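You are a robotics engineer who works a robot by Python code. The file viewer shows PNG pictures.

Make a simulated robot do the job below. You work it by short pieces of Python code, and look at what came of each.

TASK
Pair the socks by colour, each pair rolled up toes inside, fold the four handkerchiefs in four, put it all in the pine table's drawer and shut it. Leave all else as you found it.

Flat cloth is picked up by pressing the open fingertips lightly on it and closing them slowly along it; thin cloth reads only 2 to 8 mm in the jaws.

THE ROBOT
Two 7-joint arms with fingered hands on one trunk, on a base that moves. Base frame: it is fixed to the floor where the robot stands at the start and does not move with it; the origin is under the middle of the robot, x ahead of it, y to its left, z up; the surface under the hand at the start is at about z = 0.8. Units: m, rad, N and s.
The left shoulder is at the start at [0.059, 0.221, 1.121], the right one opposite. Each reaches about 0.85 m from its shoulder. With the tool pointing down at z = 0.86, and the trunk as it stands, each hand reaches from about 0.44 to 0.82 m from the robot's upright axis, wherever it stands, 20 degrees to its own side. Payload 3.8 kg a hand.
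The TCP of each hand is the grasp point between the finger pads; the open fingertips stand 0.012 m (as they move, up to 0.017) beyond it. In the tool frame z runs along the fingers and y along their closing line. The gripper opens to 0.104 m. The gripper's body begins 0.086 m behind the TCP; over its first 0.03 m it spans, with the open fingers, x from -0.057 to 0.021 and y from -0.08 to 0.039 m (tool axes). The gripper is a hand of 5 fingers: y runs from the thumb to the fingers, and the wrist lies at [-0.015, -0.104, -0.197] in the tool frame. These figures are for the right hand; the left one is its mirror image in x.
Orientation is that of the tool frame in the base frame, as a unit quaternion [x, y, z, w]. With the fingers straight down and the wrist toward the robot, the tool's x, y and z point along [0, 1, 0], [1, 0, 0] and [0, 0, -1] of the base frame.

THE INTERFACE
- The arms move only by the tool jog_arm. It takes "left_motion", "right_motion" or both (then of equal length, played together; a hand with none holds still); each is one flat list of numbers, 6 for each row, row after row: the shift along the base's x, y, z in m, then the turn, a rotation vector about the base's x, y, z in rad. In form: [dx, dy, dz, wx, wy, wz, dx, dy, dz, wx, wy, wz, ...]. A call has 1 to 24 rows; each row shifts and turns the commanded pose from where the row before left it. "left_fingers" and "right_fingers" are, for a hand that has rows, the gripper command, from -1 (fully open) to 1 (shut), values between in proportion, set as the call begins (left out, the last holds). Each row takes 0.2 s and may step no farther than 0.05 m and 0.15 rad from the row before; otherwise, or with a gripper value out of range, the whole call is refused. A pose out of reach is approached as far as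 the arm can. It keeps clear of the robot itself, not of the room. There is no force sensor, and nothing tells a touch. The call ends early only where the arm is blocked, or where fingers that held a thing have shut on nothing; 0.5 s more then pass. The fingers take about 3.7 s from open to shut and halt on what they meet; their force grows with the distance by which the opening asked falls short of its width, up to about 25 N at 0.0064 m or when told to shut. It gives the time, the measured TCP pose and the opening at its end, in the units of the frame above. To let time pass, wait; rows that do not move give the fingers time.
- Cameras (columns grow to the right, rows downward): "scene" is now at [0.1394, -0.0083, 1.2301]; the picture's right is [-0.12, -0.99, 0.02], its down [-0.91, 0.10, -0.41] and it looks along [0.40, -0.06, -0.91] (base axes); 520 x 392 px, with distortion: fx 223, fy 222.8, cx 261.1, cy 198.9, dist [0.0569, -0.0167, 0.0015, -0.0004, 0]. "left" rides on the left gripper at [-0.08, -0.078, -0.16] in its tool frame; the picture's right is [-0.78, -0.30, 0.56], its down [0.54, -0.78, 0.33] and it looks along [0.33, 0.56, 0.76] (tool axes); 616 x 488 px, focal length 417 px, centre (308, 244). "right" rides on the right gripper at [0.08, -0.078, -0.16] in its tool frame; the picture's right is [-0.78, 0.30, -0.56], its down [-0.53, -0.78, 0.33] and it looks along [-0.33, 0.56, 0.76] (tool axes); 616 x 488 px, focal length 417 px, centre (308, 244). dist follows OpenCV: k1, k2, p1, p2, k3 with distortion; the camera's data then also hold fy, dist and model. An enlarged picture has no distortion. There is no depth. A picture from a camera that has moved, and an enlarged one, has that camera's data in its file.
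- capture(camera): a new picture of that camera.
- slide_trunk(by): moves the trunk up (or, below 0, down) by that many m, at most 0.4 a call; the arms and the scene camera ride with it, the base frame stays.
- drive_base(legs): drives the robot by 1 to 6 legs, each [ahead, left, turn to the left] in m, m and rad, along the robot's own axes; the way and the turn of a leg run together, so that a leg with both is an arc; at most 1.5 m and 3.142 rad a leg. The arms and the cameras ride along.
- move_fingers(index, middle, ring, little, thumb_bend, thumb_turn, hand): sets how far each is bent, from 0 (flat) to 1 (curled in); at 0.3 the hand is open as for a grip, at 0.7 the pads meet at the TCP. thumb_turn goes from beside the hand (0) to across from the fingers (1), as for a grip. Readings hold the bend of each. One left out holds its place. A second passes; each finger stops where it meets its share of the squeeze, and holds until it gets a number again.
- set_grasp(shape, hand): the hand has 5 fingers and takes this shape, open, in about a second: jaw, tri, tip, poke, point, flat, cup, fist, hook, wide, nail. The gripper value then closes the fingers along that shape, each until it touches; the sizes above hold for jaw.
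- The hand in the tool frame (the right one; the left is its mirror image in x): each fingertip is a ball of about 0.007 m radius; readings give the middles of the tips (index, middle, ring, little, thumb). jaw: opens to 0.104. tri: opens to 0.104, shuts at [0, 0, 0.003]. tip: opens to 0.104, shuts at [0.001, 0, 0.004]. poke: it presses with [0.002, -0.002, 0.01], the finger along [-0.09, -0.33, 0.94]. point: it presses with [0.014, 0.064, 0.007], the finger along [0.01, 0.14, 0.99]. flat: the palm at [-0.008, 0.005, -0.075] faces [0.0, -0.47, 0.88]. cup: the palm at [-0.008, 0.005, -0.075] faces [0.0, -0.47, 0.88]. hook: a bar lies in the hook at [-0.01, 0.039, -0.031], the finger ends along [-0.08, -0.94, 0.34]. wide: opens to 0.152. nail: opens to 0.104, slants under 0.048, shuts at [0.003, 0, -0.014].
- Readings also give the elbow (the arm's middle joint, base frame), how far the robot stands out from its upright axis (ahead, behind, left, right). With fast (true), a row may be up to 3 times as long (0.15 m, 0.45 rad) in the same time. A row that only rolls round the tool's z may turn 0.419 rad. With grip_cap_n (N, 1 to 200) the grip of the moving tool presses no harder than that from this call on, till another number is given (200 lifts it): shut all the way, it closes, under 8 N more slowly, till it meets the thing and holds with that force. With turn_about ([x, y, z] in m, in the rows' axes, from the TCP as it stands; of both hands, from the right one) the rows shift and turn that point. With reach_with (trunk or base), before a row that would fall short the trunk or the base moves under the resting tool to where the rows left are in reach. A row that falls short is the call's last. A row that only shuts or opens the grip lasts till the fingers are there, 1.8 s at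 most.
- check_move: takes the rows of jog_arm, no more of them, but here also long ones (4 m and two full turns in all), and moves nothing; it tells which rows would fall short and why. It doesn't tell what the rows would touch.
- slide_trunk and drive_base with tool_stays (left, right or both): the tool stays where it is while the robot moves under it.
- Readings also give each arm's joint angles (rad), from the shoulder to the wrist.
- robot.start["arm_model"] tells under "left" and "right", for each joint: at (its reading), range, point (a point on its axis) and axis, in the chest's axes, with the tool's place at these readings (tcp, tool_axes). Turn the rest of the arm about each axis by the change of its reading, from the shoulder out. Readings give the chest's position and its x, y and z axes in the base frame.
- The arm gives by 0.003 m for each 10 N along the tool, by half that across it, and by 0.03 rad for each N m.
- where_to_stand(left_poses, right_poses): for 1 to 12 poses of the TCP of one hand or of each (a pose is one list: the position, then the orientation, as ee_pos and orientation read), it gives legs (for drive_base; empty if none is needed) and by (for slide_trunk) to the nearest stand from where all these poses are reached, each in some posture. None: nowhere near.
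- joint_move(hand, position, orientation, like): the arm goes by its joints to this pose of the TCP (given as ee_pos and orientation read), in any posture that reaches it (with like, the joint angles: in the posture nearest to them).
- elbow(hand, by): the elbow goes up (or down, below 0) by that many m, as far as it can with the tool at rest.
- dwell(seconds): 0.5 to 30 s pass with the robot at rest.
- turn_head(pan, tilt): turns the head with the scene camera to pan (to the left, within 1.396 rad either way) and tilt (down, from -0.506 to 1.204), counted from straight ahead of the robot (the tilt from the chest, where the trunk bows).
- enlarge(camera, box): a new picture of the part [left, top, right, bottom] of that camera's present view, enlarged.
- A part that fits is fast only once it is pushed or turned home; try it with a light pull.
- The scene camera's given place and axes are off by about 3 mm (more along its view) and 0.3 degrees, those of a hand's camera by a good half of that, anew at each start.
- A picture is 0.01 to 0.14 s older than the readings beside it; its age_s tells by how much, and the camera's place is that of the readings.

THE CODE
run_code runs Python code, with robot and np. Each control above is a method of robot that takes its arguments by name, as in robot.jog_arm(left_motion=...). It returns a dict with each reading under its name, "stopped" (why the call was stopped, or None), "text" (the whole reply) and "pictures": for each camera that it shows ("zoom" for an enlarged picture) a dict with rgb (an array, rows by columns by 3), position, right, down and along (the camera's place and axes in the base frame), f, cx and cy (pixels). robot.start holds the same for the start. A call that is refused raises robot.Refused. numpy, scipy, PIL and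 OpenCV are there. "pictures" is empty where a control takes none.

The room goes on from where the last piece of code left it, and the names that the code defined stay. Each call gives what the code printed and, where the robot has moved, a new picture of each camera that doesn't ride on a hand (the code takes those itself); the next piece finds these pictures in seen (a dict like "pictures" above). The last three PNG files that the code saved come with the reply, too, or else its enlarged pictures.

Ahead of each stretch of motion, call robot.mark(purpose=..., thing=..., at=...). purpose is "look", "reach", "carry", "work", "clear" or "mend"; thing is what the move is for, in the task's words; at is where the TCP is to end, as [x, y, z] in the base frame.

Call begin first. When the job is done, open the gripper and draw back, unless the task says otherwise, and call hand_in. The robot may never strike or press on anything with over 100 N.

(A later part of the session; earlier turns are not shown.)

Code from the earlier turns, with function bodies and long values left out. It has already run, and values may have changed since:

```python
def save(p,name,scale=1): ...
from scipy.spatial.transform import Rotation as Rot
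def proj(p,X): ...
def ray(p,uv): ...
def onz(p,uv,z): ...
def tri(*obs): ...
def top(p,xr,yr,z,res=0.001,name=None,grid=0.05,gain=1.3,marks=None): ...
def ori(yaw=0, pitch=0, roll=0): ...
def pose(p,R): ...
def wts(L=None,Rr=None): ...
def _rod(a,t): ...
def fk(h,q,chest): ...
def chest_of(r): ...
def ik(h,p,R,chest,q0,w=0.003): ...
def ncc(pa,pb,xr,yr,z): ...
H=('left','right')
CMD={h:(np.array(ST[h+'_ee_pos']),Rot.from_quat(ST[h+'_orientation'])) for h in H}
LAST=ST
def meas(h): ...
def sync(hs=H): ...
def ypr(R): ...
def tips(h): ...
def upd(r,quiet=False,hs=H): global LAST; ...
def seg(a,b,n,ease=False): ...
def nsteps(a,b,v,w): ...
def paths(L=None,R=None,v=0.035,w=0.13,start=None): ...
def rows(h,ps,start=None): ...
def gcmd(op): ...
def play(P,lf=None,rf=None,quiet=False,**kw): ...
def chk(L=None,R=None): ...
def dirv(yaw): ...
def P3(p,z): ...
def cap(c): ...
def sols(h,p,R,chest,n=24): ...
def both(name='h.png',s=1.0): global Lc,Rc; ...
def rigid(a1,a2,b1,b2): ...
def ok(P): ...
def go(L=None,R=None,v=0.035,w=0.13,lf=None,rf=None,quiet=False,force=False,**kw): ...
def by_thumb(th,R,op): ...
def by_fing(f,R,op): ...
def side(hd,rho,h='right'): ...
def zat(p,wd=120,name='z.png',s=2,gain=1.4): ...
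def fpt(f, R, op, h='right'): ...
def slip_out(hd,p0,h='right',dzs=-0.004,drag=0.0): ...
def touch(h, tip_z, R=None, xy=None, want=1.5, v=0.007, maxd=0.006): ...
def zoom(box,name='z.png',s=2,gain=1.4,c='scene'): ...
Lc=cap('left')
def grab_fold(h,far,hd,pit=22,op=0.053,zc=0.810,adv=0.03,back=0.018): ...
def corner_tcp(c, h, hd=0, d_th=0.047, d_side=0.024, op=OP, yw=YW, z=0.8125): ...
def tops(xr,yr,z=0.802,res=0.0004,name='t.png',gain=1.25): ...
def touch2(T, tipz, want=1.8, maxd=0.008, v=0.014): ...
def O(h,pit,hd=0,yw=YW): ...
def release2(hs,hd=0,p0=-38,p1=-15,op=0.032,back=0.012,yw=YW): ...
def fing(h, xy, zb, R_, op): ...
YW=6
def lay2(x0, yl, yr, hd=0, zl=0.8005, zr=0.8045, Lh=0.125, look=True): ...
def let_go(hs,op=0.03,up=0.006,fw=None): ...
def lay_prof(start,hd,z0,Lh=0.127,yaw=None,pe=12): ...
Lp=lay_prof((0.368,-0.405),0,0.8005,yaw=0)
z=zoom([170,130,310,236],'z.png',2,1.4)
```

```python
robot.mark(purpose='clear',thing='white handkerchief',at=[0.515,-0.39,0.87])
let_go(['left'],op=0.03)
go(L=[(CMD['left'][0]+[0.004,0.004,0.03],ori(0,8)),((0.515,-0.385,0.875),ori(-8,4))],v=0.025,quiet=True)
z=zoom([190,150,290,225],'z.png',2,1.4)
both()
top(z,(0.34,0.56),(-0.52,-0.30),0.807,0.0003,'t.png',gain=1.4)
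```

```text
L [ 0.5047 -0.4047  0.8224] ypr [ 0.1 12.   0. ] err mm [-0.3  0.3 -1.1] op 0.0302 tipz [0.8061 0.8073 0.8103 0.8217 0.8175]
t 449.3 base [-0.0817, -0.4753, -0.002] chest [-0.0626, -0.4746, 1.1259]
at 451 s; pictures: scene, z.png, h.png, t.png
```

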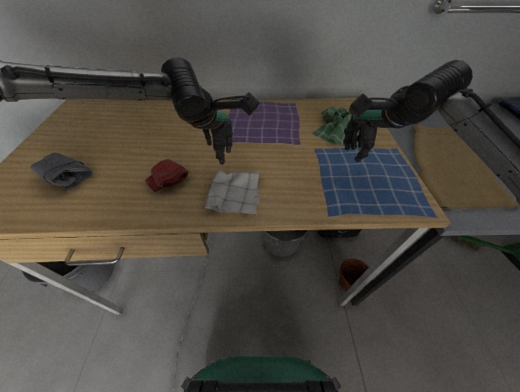

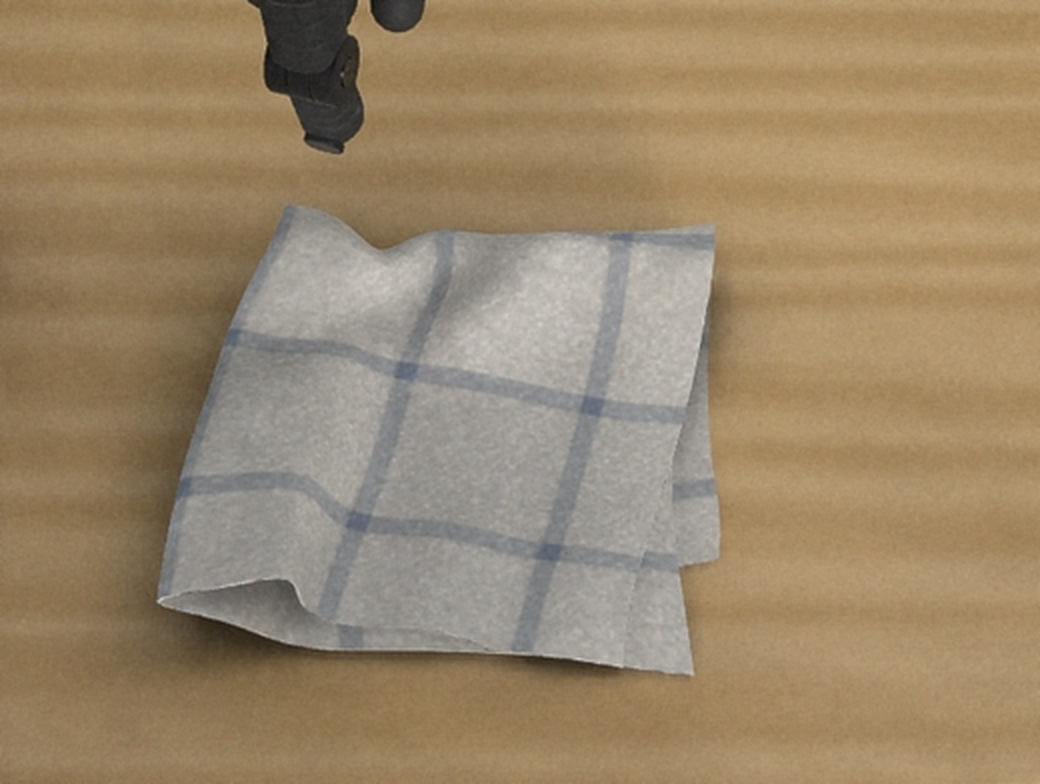

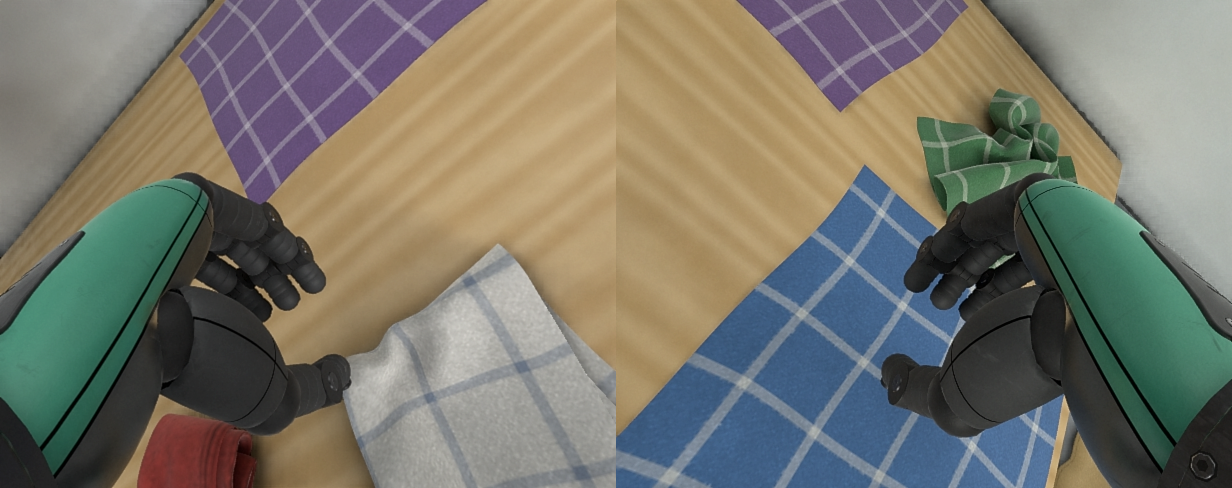

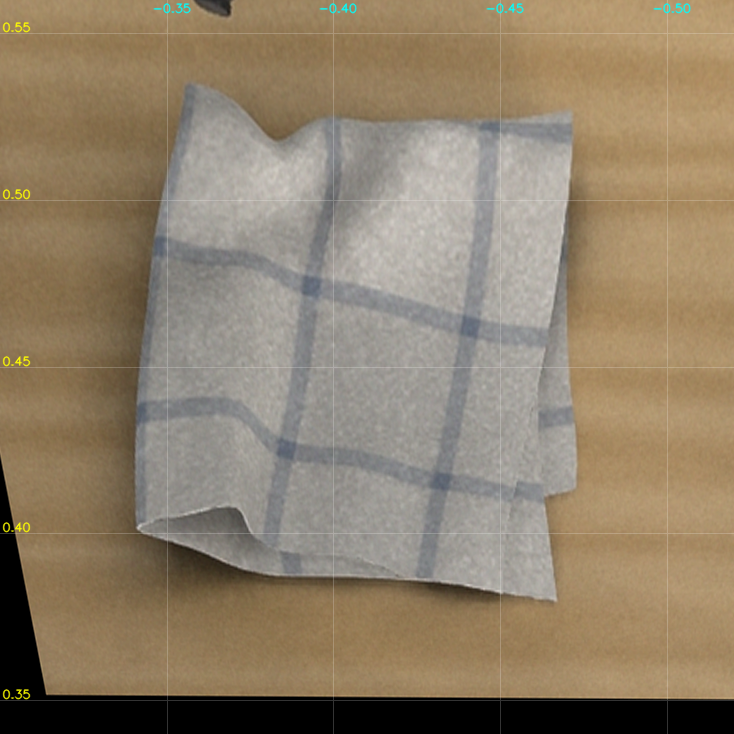

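```python
def O2(h,yw,ro,pit=0,hd=0):
    sg=1 if h=='right' else -1
    # ro>0: wrist leans outward
    return Rot.from_euler('z',hd,degrees=True)*Rot.from_euler('y',pit,degrees=True)*Rot.from_euler('x',sg*ro,degrees=True)*ori(sg*yw)
print(O2('right',0,20).apply([0,0,-1]))
for sp in (0.085,):
  for yw,ro in [(10,15),(15,15),(20,10),(25,5),(25,10),(30,0),(30,5),(30,10),(35,0),(40,0),(0,25),(10,20),(20,15)]:
    L_=[((0.50,-0.30,0.90),O2('left',yw,ro)),((0.505,-0.412+sp/2,0.8125),O2('left',yw,ro))]
    R_=[((0.50,-0.55,0.90),O2('right',yw,ro)),((0.505,-0.412-sp/2,0.8125),O2('right',yw,ro))]
    t=robot.check_move(left_motion=rows('left',[(np.array(p),q) for p,q in L_]),right_motion=rows('right',[(np.array(p),q) for p,q in R_]))['text']
    cam=O2('right',yw,ro).apply([0.08,-0.078,-0.16])
    print(sp,yw,ro,'cam gap',round(sp-2*cam[1],3),'|',' '.join(l for l in t.split('\n') if 'fingertips at' not in l)[:200])
```

```text
[ 0.     -0.342   0.9397]
0.085 10 15 cam gap 0.042 | every row is in reach
0.085 15 15 cam gap 0.058 | every row is in reach
0.085 20 10 cam gap 0.045 | every row is in reach
0.085 25 5 cam gap 0.034 | every row is in reach
0.085 25 10 cam gap 0.063 | every row is in reach
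0.085 30 0 cam gap 0.024 | every row is in reach
0.085 30 5 cam gap 0.053 | every row is in reach
0.085 30 10 cam gap 0.081 | every row is in reach
0.085 35 0 cam gap 0.043 | every row is in reach
0.085 40 0 cam gap 0.063 | every row is in reach
0.085 0 25 cam gap 0.075 | every row is in reach
0.085 10 20 cam gap 0.072 | every row is in reach
0.085 20 15 cam gap 0.074 | every row is in reach
at 451 s; pictures: scene
```

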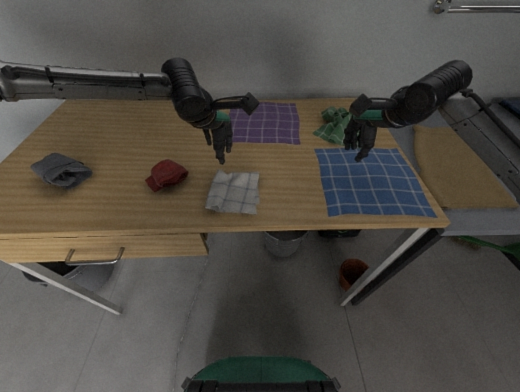

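```python
def drive_to(x,y,hd=0.0,**kw):
    bx,by,bh=LAST['robot x, y, heading']
    d=np.array([x-bx,y-by]); c,s_=np.cos(bh),np.sin(bh)
    dh=hd-bh
    if abs(dh)<0.02: dh=0.0
    r=robot.drive_base(legs=[[float(c*d[0]+s_*d[1]),float(-s_*d[0]+c*d[1]),float(dh)]],**kw); upd(r,True); sync(); upd(r); return r
robot.mark(purpose='reach',thing='blue handkerchief',at=[0.504,-0.665,0.812])
drive_to(-0.03,-0.76)
Rl=ori(-YW); Rr=ori(YW)
go(L=[((0.504,-0.667,0.85),Rl)],R=[((0.503,-0.866,0.853),Rr)],v=0.035)
both()
s=cap('scene'); save(s,'s.png',2)
tops((0.40,0.66),((-0.80,-0.60),(-0.93,-0.73)),z=0.802,res=0.0004)
```

```text
L [ 0.5657 -0.6727  0.8739] ypr [-8.  4. -0.] err mm [0. 0. 0.] op 0.0302 tipz [0.8606 0.8618 0.865  0.8769 0.8657]
R [ 0.5607 -0.9865  0.8897] ypr [10.   0.1 -0.2] err mm [0. 0. 0.] op 0.0331 tipz [0.8798 0.8785 0.8825 0.8943 0.8813]
t 453.0 base [-0.0316, -0.7617, -0.005] chest [-0.0117, -0.7629, 1.1253]
L [ 0.5033 -0.6655  0.8506] ypr [-6.   0.2 -0.1] err mm [-0.7  1.5  0.6] op 0.0302 tipz [0.8387 0.8399 0.8432 0.8552 0.8408]
R [ 0.5031 -0.8648  0.8536] ypr [ 6.1 -0.2 -0.2] err mm [0.1 1.2 0.6] op 0.0331 tipz [0.8438 0.8425 0.8464 0.8583 0.8451]
t 454.7 base [-0.0316, -0.7612, -0.005] chest [-0.0121, -0.7611, 1.1255]
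at 455 s; pictures: scene, h.png, s.png, t.png
```

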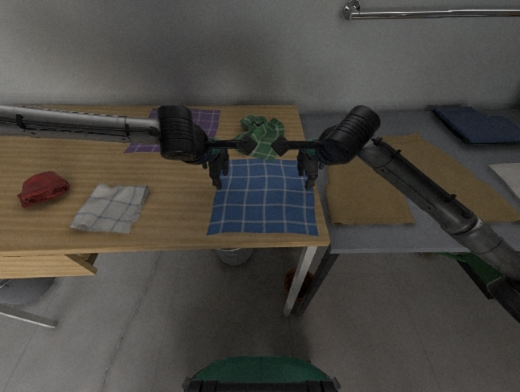

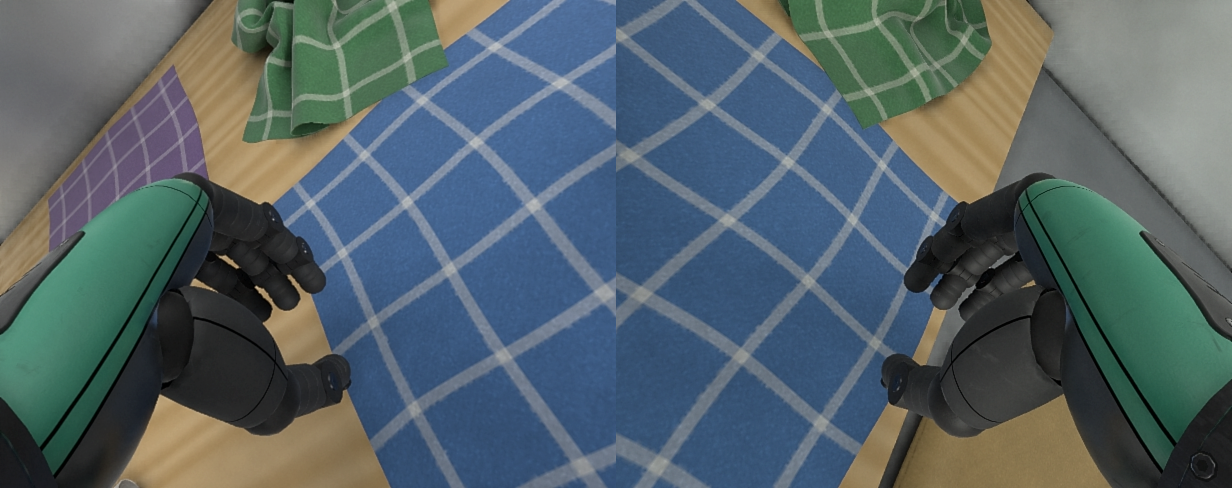

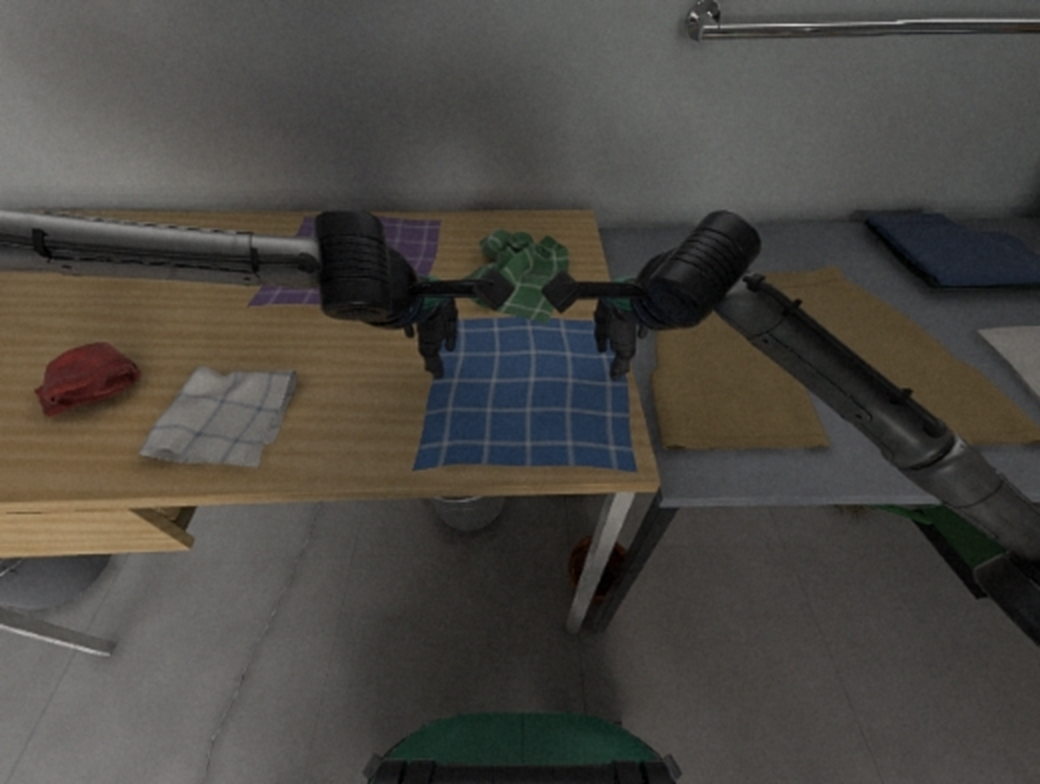

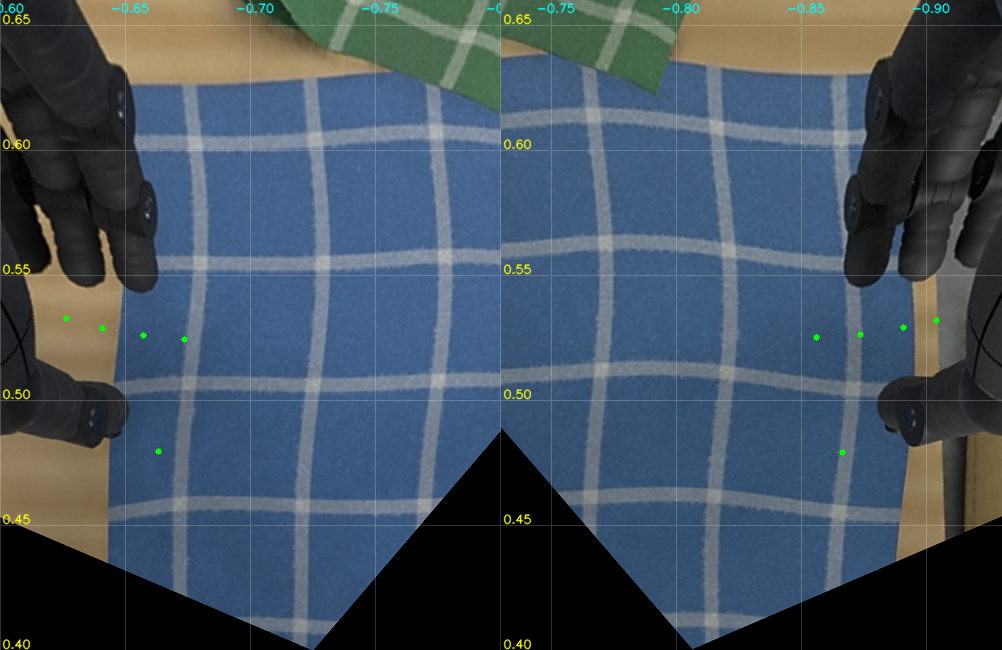

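```python
touch2({'left':((0.503,-0.670),Rl),'right':((0.5005,-0.869),Rr)},{'left':0.7990,'right':0.8032},want=1.6)
robot.mark(purpose='work',thing='blue handkerchief',at=[0.555,-0.655,0.818])
play({h:[CMD[h]]*6 for h in H},lf=1,rf=1)
both('h0.png')
go(L=[((0.503,-0.670,0.85),Rl),((0.49,-0.668,0.92),Rl),((0.43,-0.655,0.948),Rl)],R=[((0.5005,-0.870,0.854),Rr),((0.49,-0.869,0.924),Rr),((0.43,-0.856,0.952),Rr)],v=[0.016,0.024,0.024])
z=zoom([170,130,350,266],'z.png',2,1.4)
both()
```

```text
left give 2.2 cmd z 0.8088 tipz [0.8006 0.8009 0.8036 0.8157 0.8019]
right give 1.5 cmd z 0.8144 tipz [0.805  0.8056 0.8093 0.8209 0.8061]
STOPPED: stopped in row 4 (left hand): the held thing left the tool; the commanded pose is now the measured one
L [ 0.5023 -0.6689  0.8117] ypr [-6.   0.2 -0.1] err mm [-0.7  1.1  2.9] op 0.0 tipz [0.7993 0.8016 0.8037 0.8168 0.8031]
R [ 0.4999 -0.8683  0.8172] ypr [ 6.1 -0.1 -0.1] err mm [-0.6  0.7  2.8] op 0.0 tipz [0.8049 0.807  0.8094 0.8224 0.8061]
t 459.6 base [-0.0316, -0.7612, -0.005] chest [-0.0123, -0.7612, 1.1254]
t: 459.6
left_ee_pos: [0.5023, -0.6689, 0.8117]
left_orientation: [0.743, 0.669, -0.002, -0.001]
left_opening: 0.0
left_shape: jaw
left_bend: [0.69, 0.72, 0.72, 0.72, 0.7, 1.0]
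left_fingertips: [[-0.0075, 0.0044, 0.0054], [0.0112, 0.0019, 0.0031], [0.0267, -0.0008, 0.001], [0.0423, 0.0006, -0.0122], [0.0015, 0.0023, 0.0016]]
left_joint angles: [1.876, 0.716, -2.044, 1.937, 0.826, -0.981, 1.452]
left_elbow: [0.2671, -0.37, 1.1371]
right_ee_pos: [0.4999, -0.8683, 0.8172]
right_orientation: [0.669, 0.744, 0.0, 0.001]
right_opening: 0.0
right_shape: jaw
right_bend: [0.69, 0.72, 0.72, 0.72, 0.7, 1.
L [ 0.4307 -0.6549  0.9466] ypr [-5.9  0.   0. ] err mm [ 0.7  0.1 -1.4] op 0.0 tipz [0.9342 0.936  0.9392 0.9521 0.9375]
R [ 0.4299 -0.8557  0.9516] ypr [ 6.1 -0.1 -0.3] err mm [-0.1  0.3 -0.4] op 0.0 tipz [0.9393 0.9415 0.944  0.9569 0.9421]
t 463.0 base [-0.0317, -0.7612, -0.005] chest [-0.0122, -0.7612, 1.1257]
at 464 s; pictures: scene, h0.png, z.png, h.png
```

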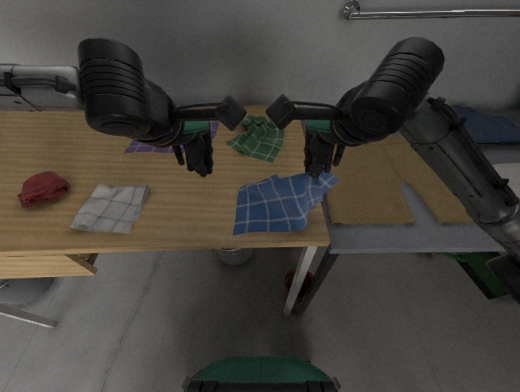

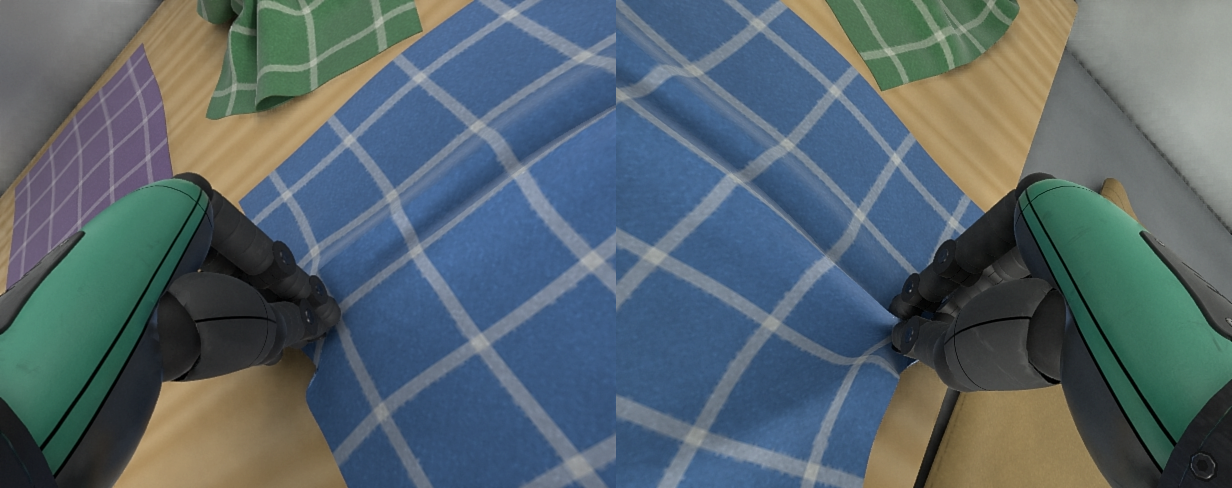

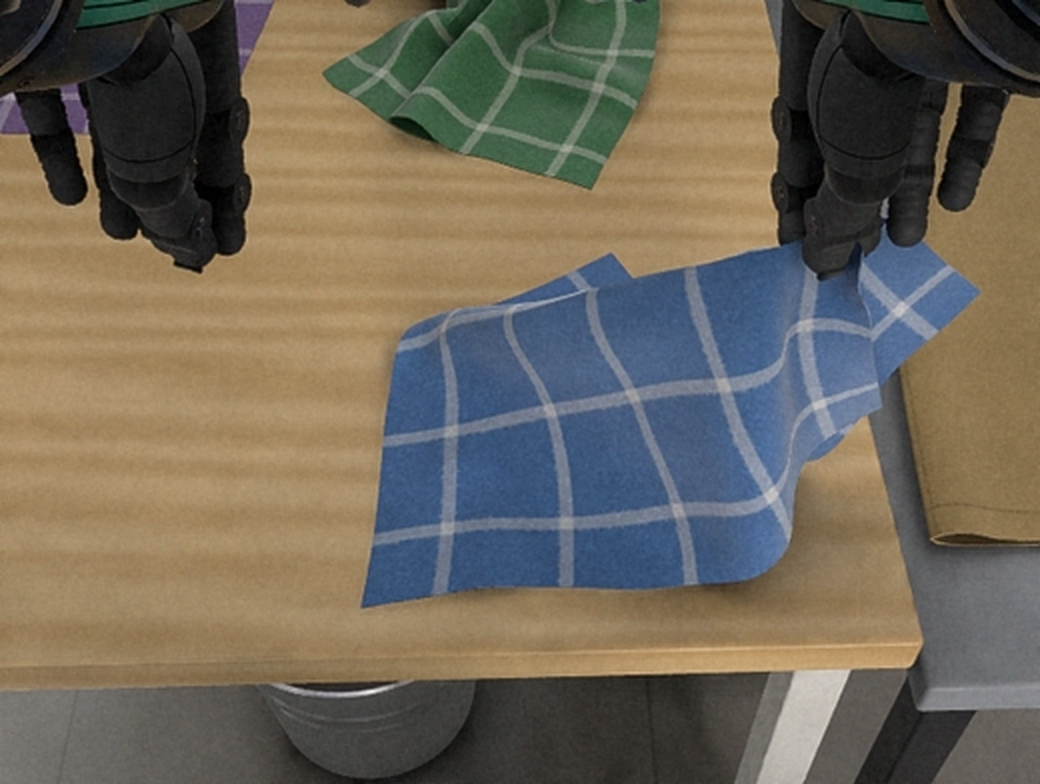

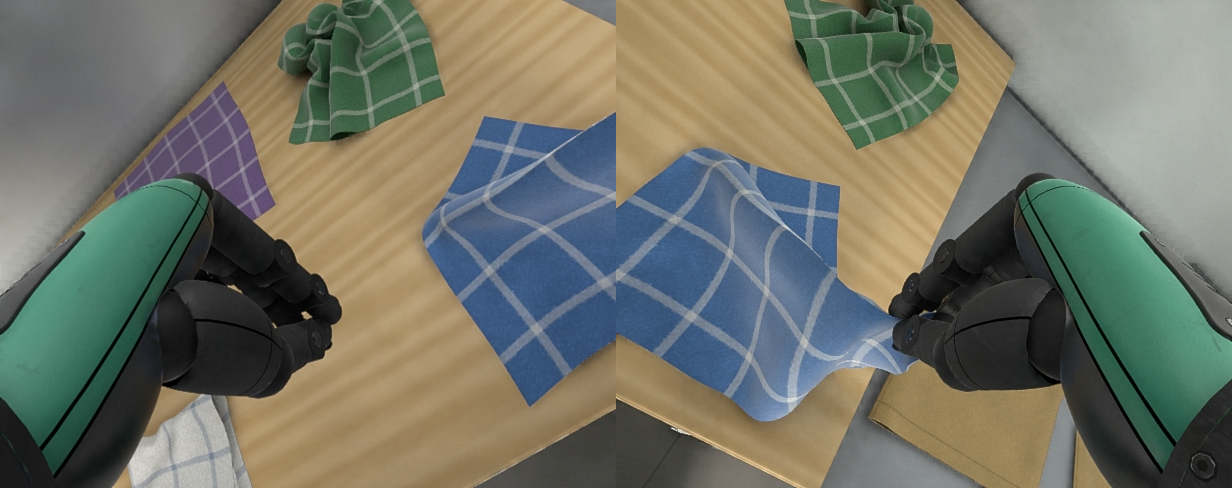

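```python
_play=play
def play(P,lf=None,rf=None,quiet=False,**kw):
    r=_play(P,lf,rf,quiet,**kw)
    if r.get('stopped'): raise RuntimeError('stopped: '+str(r['stopped']))
    return r
zl=zoom([400,100,616,300],'zl.png',2,1.4,'left')
zr=zoom([0,120,260,330],'zr.png',2,1.4,'right')
z=zoom([220,160,300,240],'z.png',2,1.5)
```

```text
at 465 s; pictures: zl.png, zr.png, z.png
```

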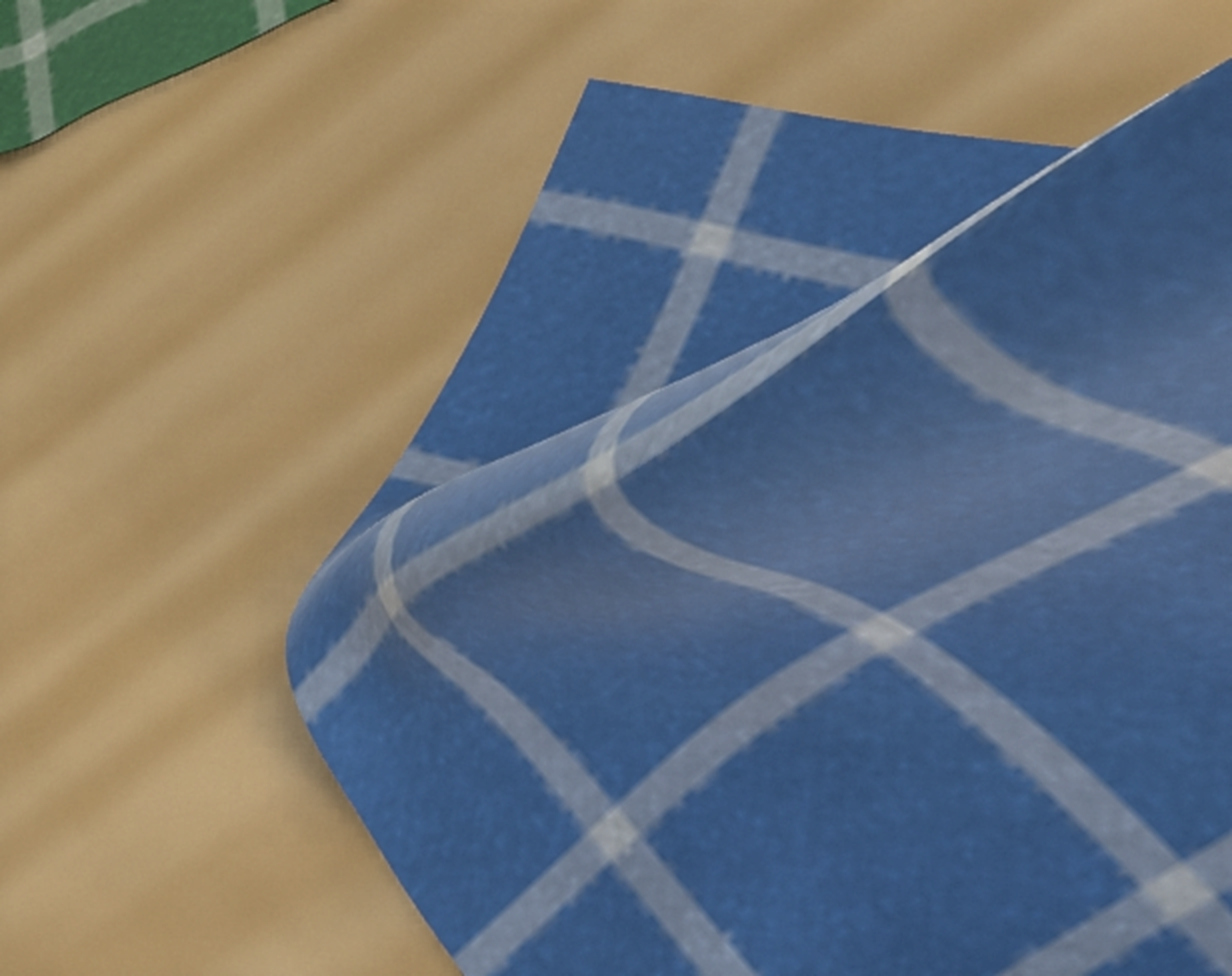

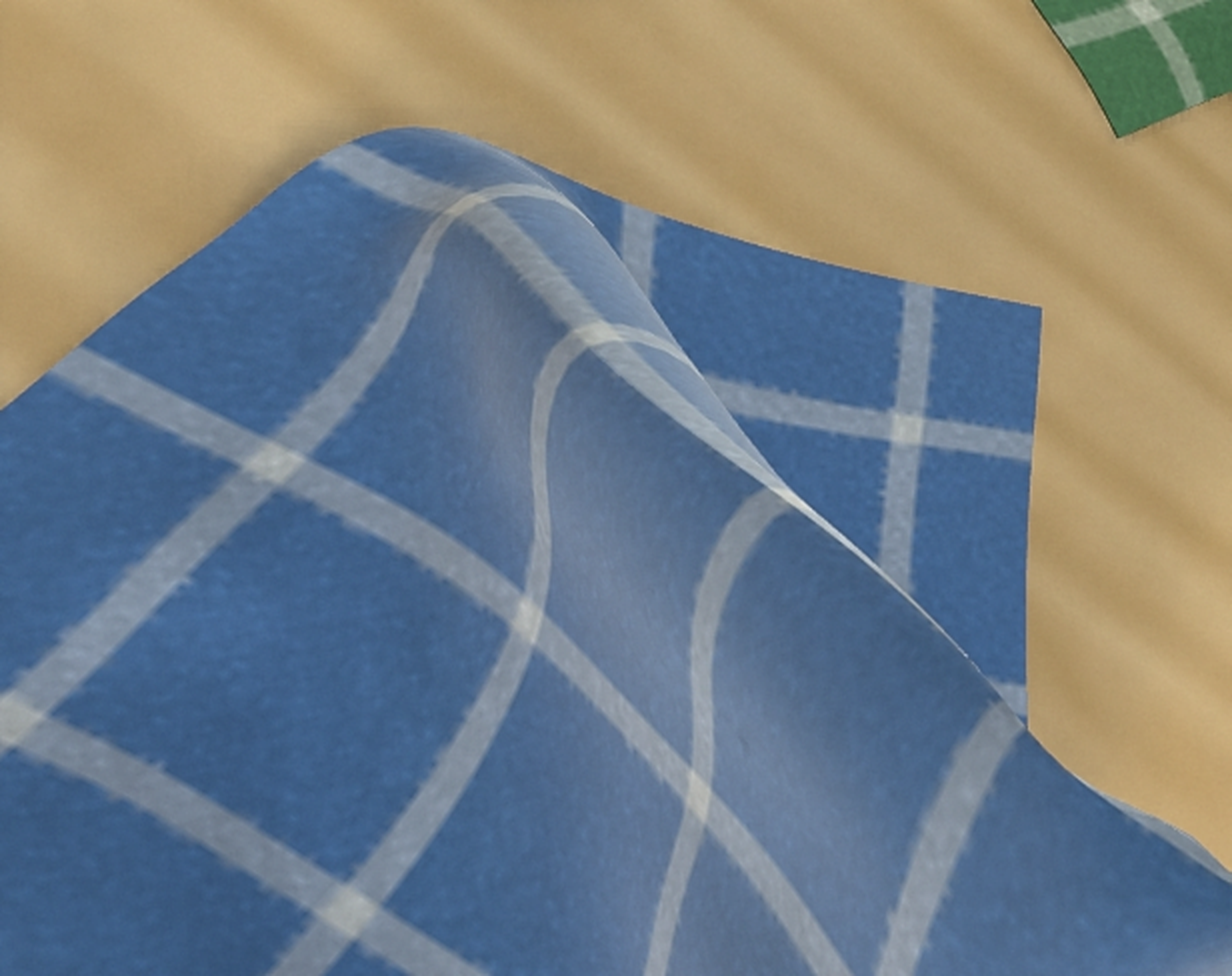

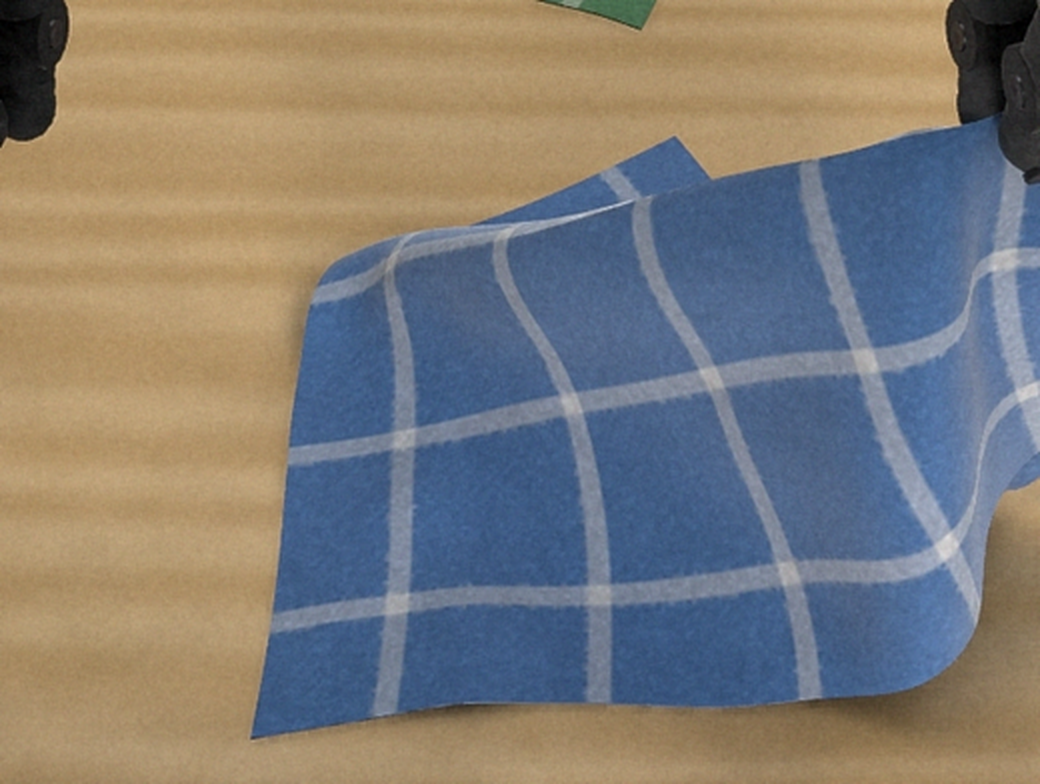

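```python
pts={'mid/edge':((303,708),(335,152),(315,297)),'mid/s1':((390,595),(463,205),(393,262)),'mid/s2':((598,472),(595,335),(502,238)),
     'n2/s1':((615,833),(270,463),(403,438)),'farcorner':((590,80),(1042,308),(676,137)),'far1/s1':((712,240),(905,428),None),'far2/edge':((405,457),(640,210),None)}
for k,(a,b,c) in pts.items():
    ob=[(zl,(a[0]/2,a[1]/2)),(zr,(b[0]/2,b[1]/2))]
    print(k,tri(*ob)[0], tri(ob[0],(z,(c[0]/2,c[1]/2)))[0] if c else '')
top(zl,(0.44,0.60),(-0.82,-0.66),0.806,0.0003,'t.png')
```

```text
mid/edge [ 0.4885 -0.7076  0.8339] [ 0.4909 -0.7079  0.8259]
mid/s1 [ 0.4864 -0.7272  0.8487] [ 0.4898 -0.7282  0.84  ]
mid/s2 [ 0.4684 -0.7544  0.8754] [ 0.4701 -0.756   0.8699]
n2/s1 [ 0.4496 -0.7301  0.8256] [ 0.4507 -0.7311  0.8191]
farcorner [ 0.547  -0.7976  0.8316] [ 0.5568 -0.8028  0.8154]
far1/s1 [ 0.512  -0.7923  0.8305] 
far2/edge [ 0.5118 -0.7413  0.8341]
at 465 s; pictures: t.png
```

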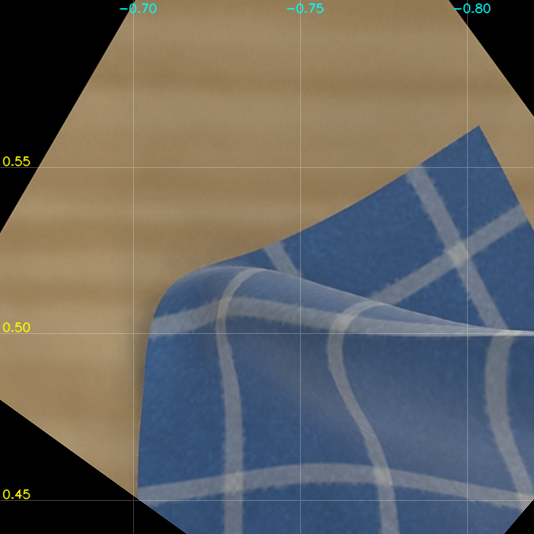

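```python
print(onz(zl,(303/2,708/2),0.813),onz(zl,(390/2,595/2),0.828),onz(zl,(615/2,833/2),0.806))
Rl=ori(-18)
robot.mark(purpose='mend',thing='blue handkerchief',at=[0.491,-0.725,0.812])
go(L=[((0.47,-0.69,0.90),ori(-12)),((0.490,-0.718,0.856),Rl)],v=0.025,lf=gcmd(0.032))
both()
z=zoom([200,150,320,240],'z.png',2,1.5)
top(Lc,(0.44,0.58),(-0.80,-0.66),0.815,0.0003,'t.png',marks=[t[:2] for t in tips('left')])
```

```text
[ 0.4975 -0.7061  0.813 ] [ 0.496  -0.7271  0.828 ] [ 0.4552 -0.7302  0.806 ]
L [ 0.4907 -0.7182  0.8548] ypr [-18.1   0.1   0.1] err mm [ 0.7 -0.2 -1.2] op 0.031 tipz [0.8439 0.8442 0.8475 0.8602 0.8447]
t 466.7 base [-0.0316, -0.7612, -0.005] chest [-0.0117, -0.7612, 1.1251]
at 467 s; pictures: scene, h.png, z.png, t.png
```

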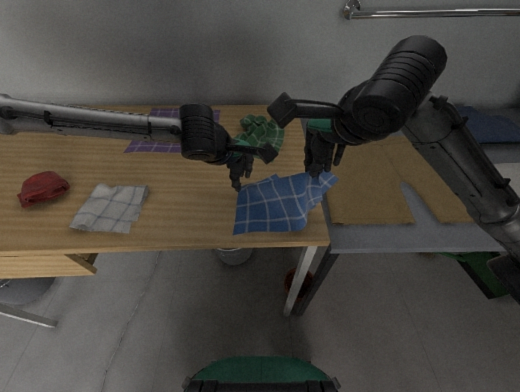

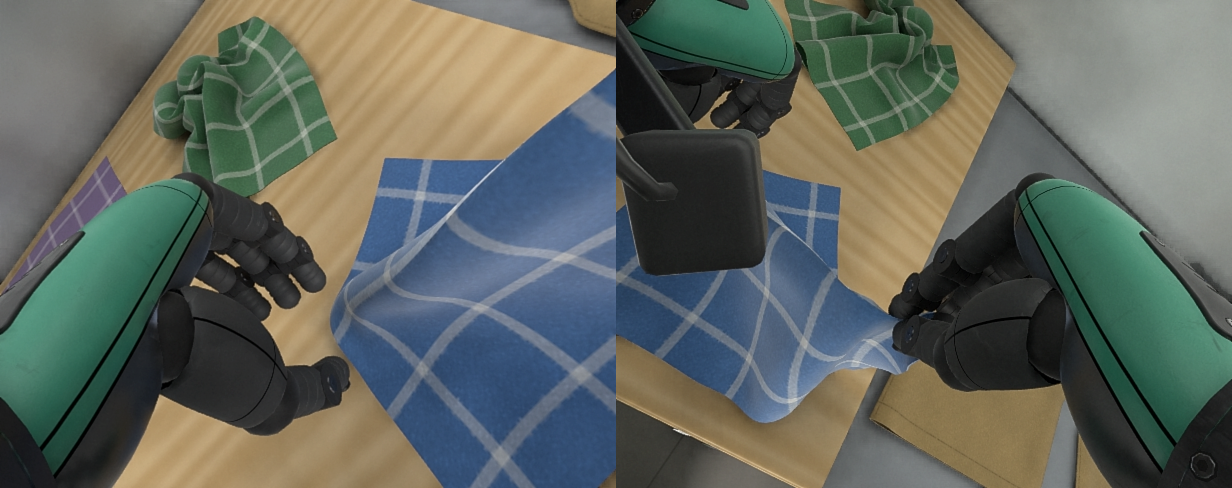

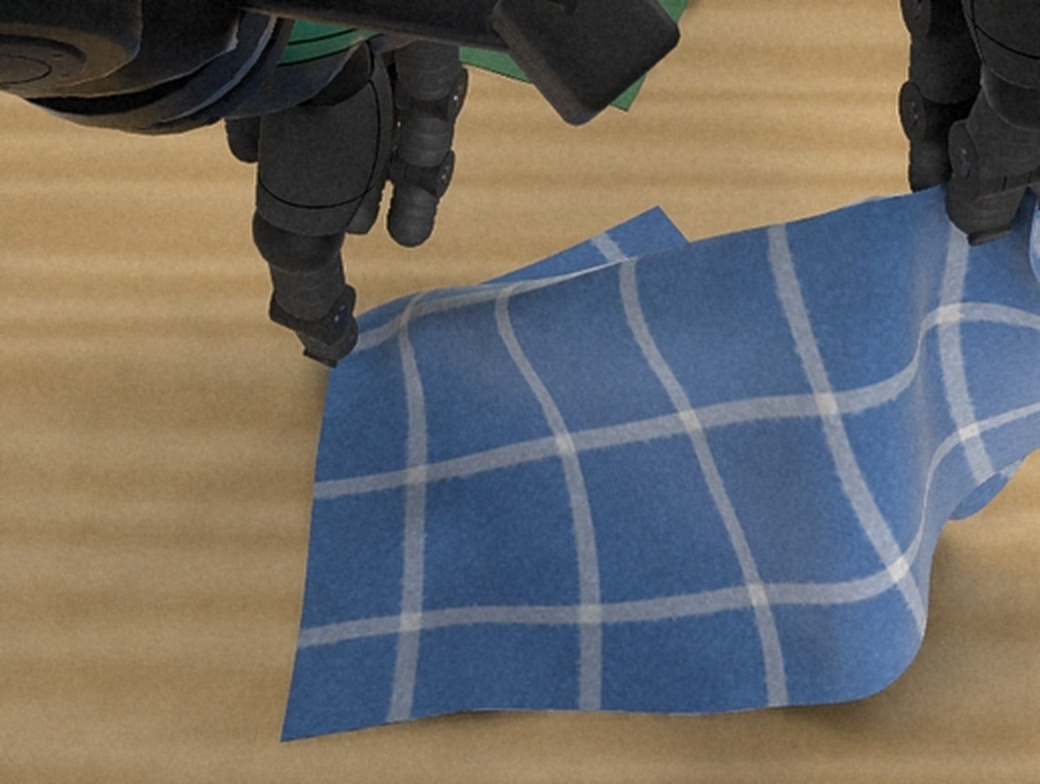

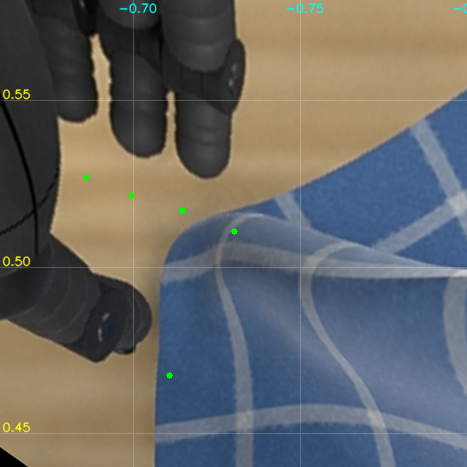

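```python
go(L=[((0.4915,-0.732,0.845),Rl)],v=0.02,quiet=True)
touch2({'left':((0.4915,-0.732),Rl)},{'left':0.8002},want=1.0,maxd=0.002)
both('h0.png')
play({'left':[CMD['left']]*6},lf=1)
print(LAST['left_fingertips'])
both()
```

```text
left give 2.4 cmd z 0.8091 tipz [0.8002 0.801  0.8043 0.817  0.8013]
L [ 0.4923 -0.7329  0.8114] ypr [-18.1  -0.3  -0.1] err mm [ 0.8 -0.9  2.3] op 0.0064 tipz [0.8002 0.8018 0.8039 0.8167 0.8053]
t 471.5 base [-0.0317, -0.7612, -0.005] chest [-0.0126, -0.7613, 1.1244]
[[-0.0063, 0.0103, 0.0043], [0.0125, 0.0099, 0.0026], [0.0274, 0.0055, 0.0005], [0.0428, 0.0071, -0.0123], [-0.0018, -0.0039, -0.0009]]
at 471 s; pictures: scene, h0.png, h.png
```

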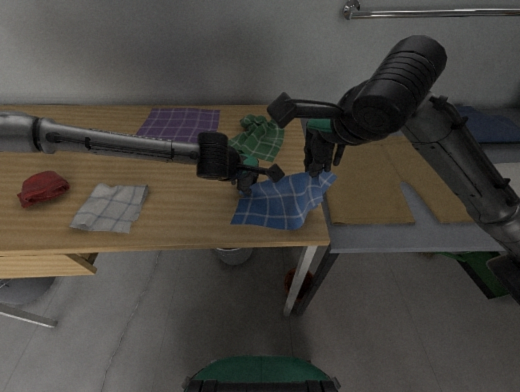

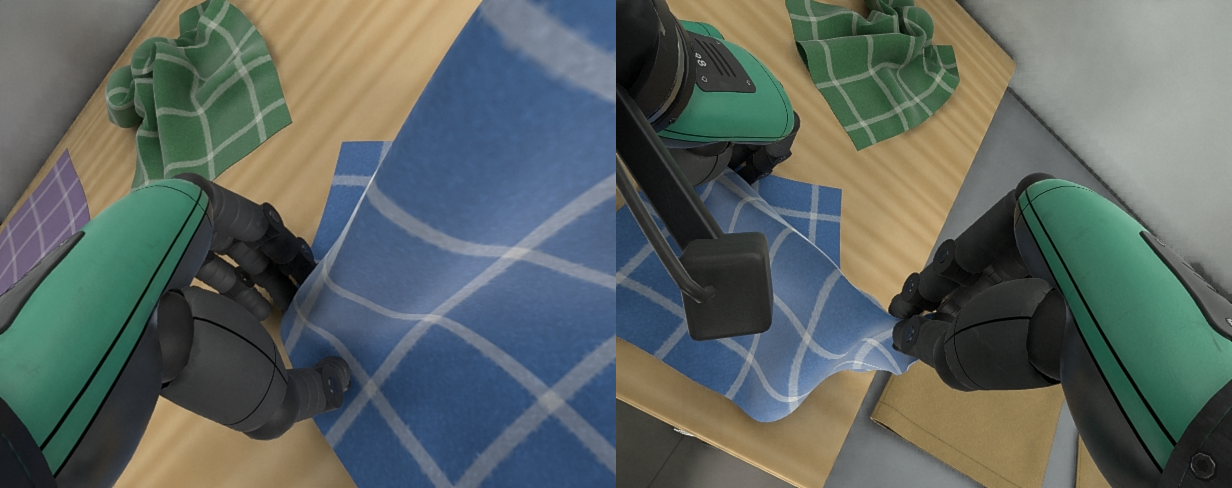

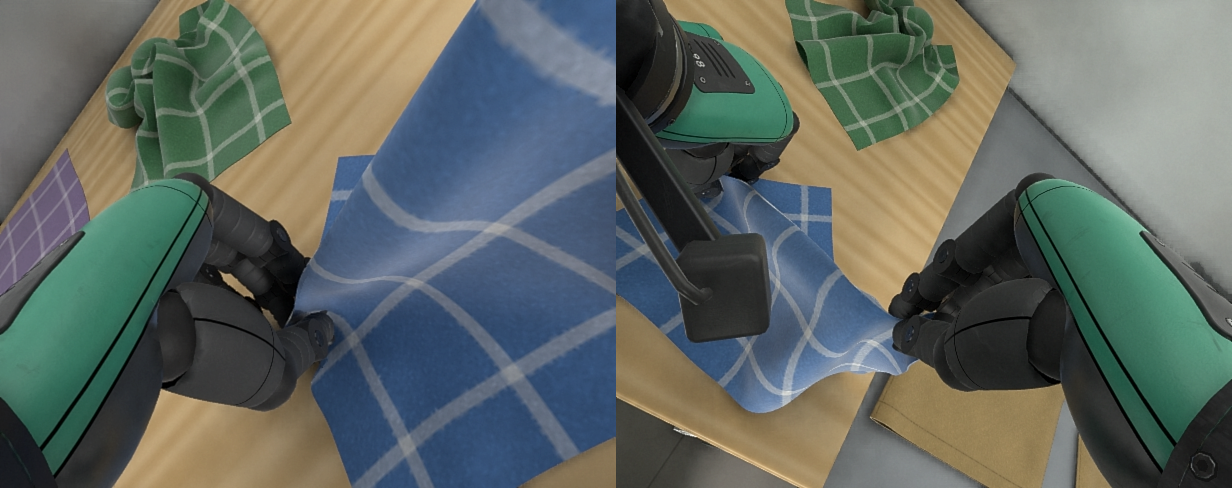

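```python
go(L=[((0.485,-0.715,0.842),ori(-17)),((0.465,-0.685,0.89),ori(-13)),((0.44,-0.670,0.93),ori(-10)),((0.43,-0.667,0.95),ori(-10))],v=0.02)
z=zoom([170,130,350,266],'z.png',2,1.4)
both()
```

```text
L [ 0.4302 -0.6672  0.9483] ypr [-10.2  -0.3  -0.2] err mm [ 0.2 -0.2 -1.7] op 0.0012 tipz [0.9374 0.9371 0.941  0.9538 0.9398]
t 474.2 base [-0.0316, -0.7612, -0.005] chest [-0.012, -0.7611, 1.1249]
at 475 s; pictures: scene, z.png, h.png
```

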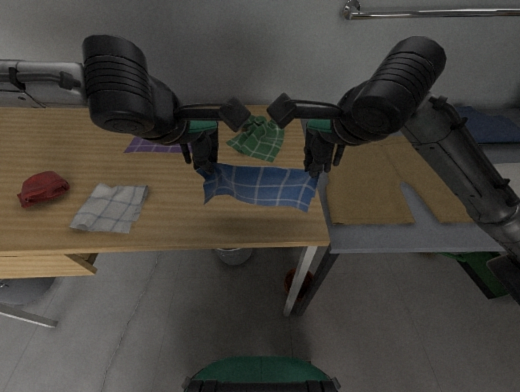

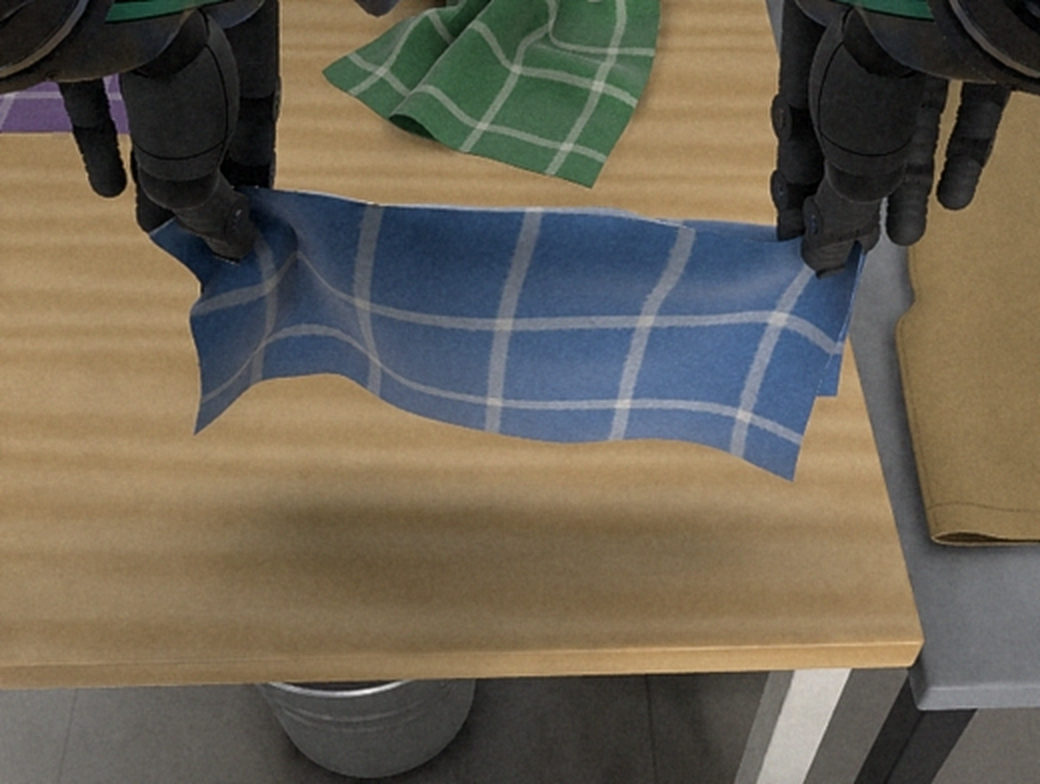

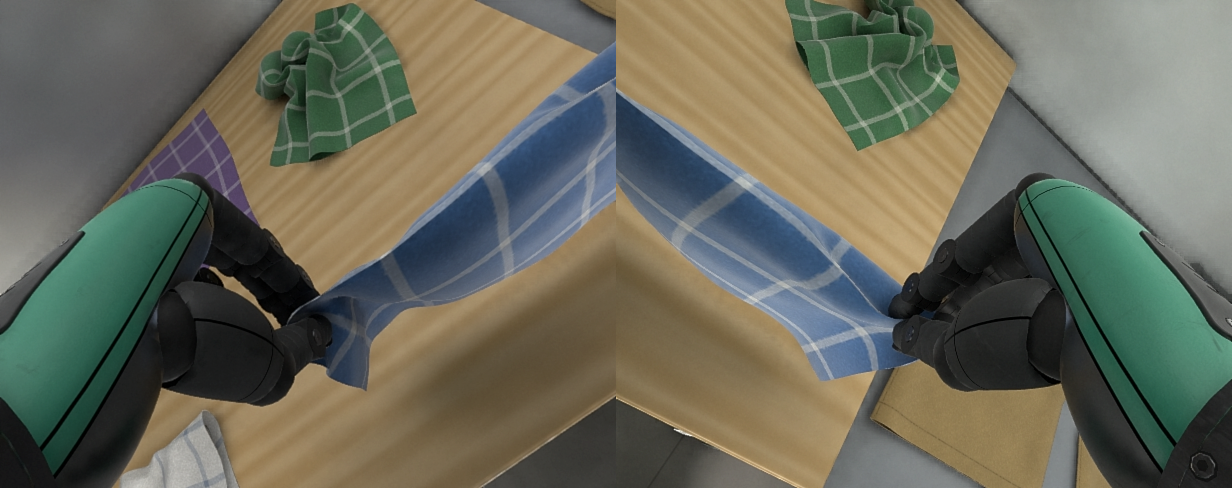

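```python
robot.mark(purpose='work',thing='blue handkerchief',at=[0.54,-0.647,0.818])
x0=0.425
profR=[(0.006,0.127,0),(0.035,0.117,2),(0.085,0.066,6),(0.122,0.028,12),(0.132,0.018,16)]
profL=[(0.006,0.108,0),(0.035,0.098,2),(0.078,0.055,8),(0.106,0.026,16),(0.114,0.018,22)]
go(L=[((x0+a,-0.647,0.8005+b),O('left',c,yw=10)) for a,b,c in profL],R=[((x0+a,-0.837,0.8045+b),O('right',c,yw=YW)) for a,b,c in profR],v=0.016)
let_go(H,up=0.008)
go(L=[(CMD['left'][0]+[0.004,0,0.04],O('left',10,yw=15))],R=[(CMD['right'][0]+[0,0,0.04],O('right',8,yw=YW))],v=0.025,quiet=True)
z=zoom([170,130,350,266],'z.png',2,1.4)
both()
top(z,(0.38,0.62),(-0.90,-0.58),0.805,0.0004,'t.png',gain=1.4)
```

```text
L [ 0.54   -0.6476  0.8175] ypr [-10.8  21.7  -4. ] err mm [ 1.  -0.6 -1. ] op 0.0012 tipz [0.803  0.8035 0.8082 0.8179 0.8109]
R [ 0.5566 -0.8356  0.8215] ypr [ 6.4 16.   1.9] err mm [-0.4  1.4 -1. ] op 0.0 tipz [0.8085 0.8109 0.8128 0.8244 0.8128]
t 478.6 base [-0.0316, -0.7612, -0.005] chest [-0.0114, -0.7615, 1.1254]
L [ 0.5405 -0.647   0.8252] ypr [-10.7  21.4  -3.9] err mm [ 1.5  0.  -1.3] op 0.0319 tipz [0.807  0.8062 0.8088 0.8182 0.824 ]
R [ 0.5568 -0.8363  0.83  ] ypr [ 6.3 15.8  1.8] err mm [-0.2  0.7 -0.5] op 0.031 tipz [0.8142 0.813  0.8163 0.8266 0.8264]
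t 480.7 base [-0.0316, -0.7612, -0.005] chest [-0.0119, -0.7611, 1.1261]
at 481 s; pictures: scene, z.png, h.png, t.png
```

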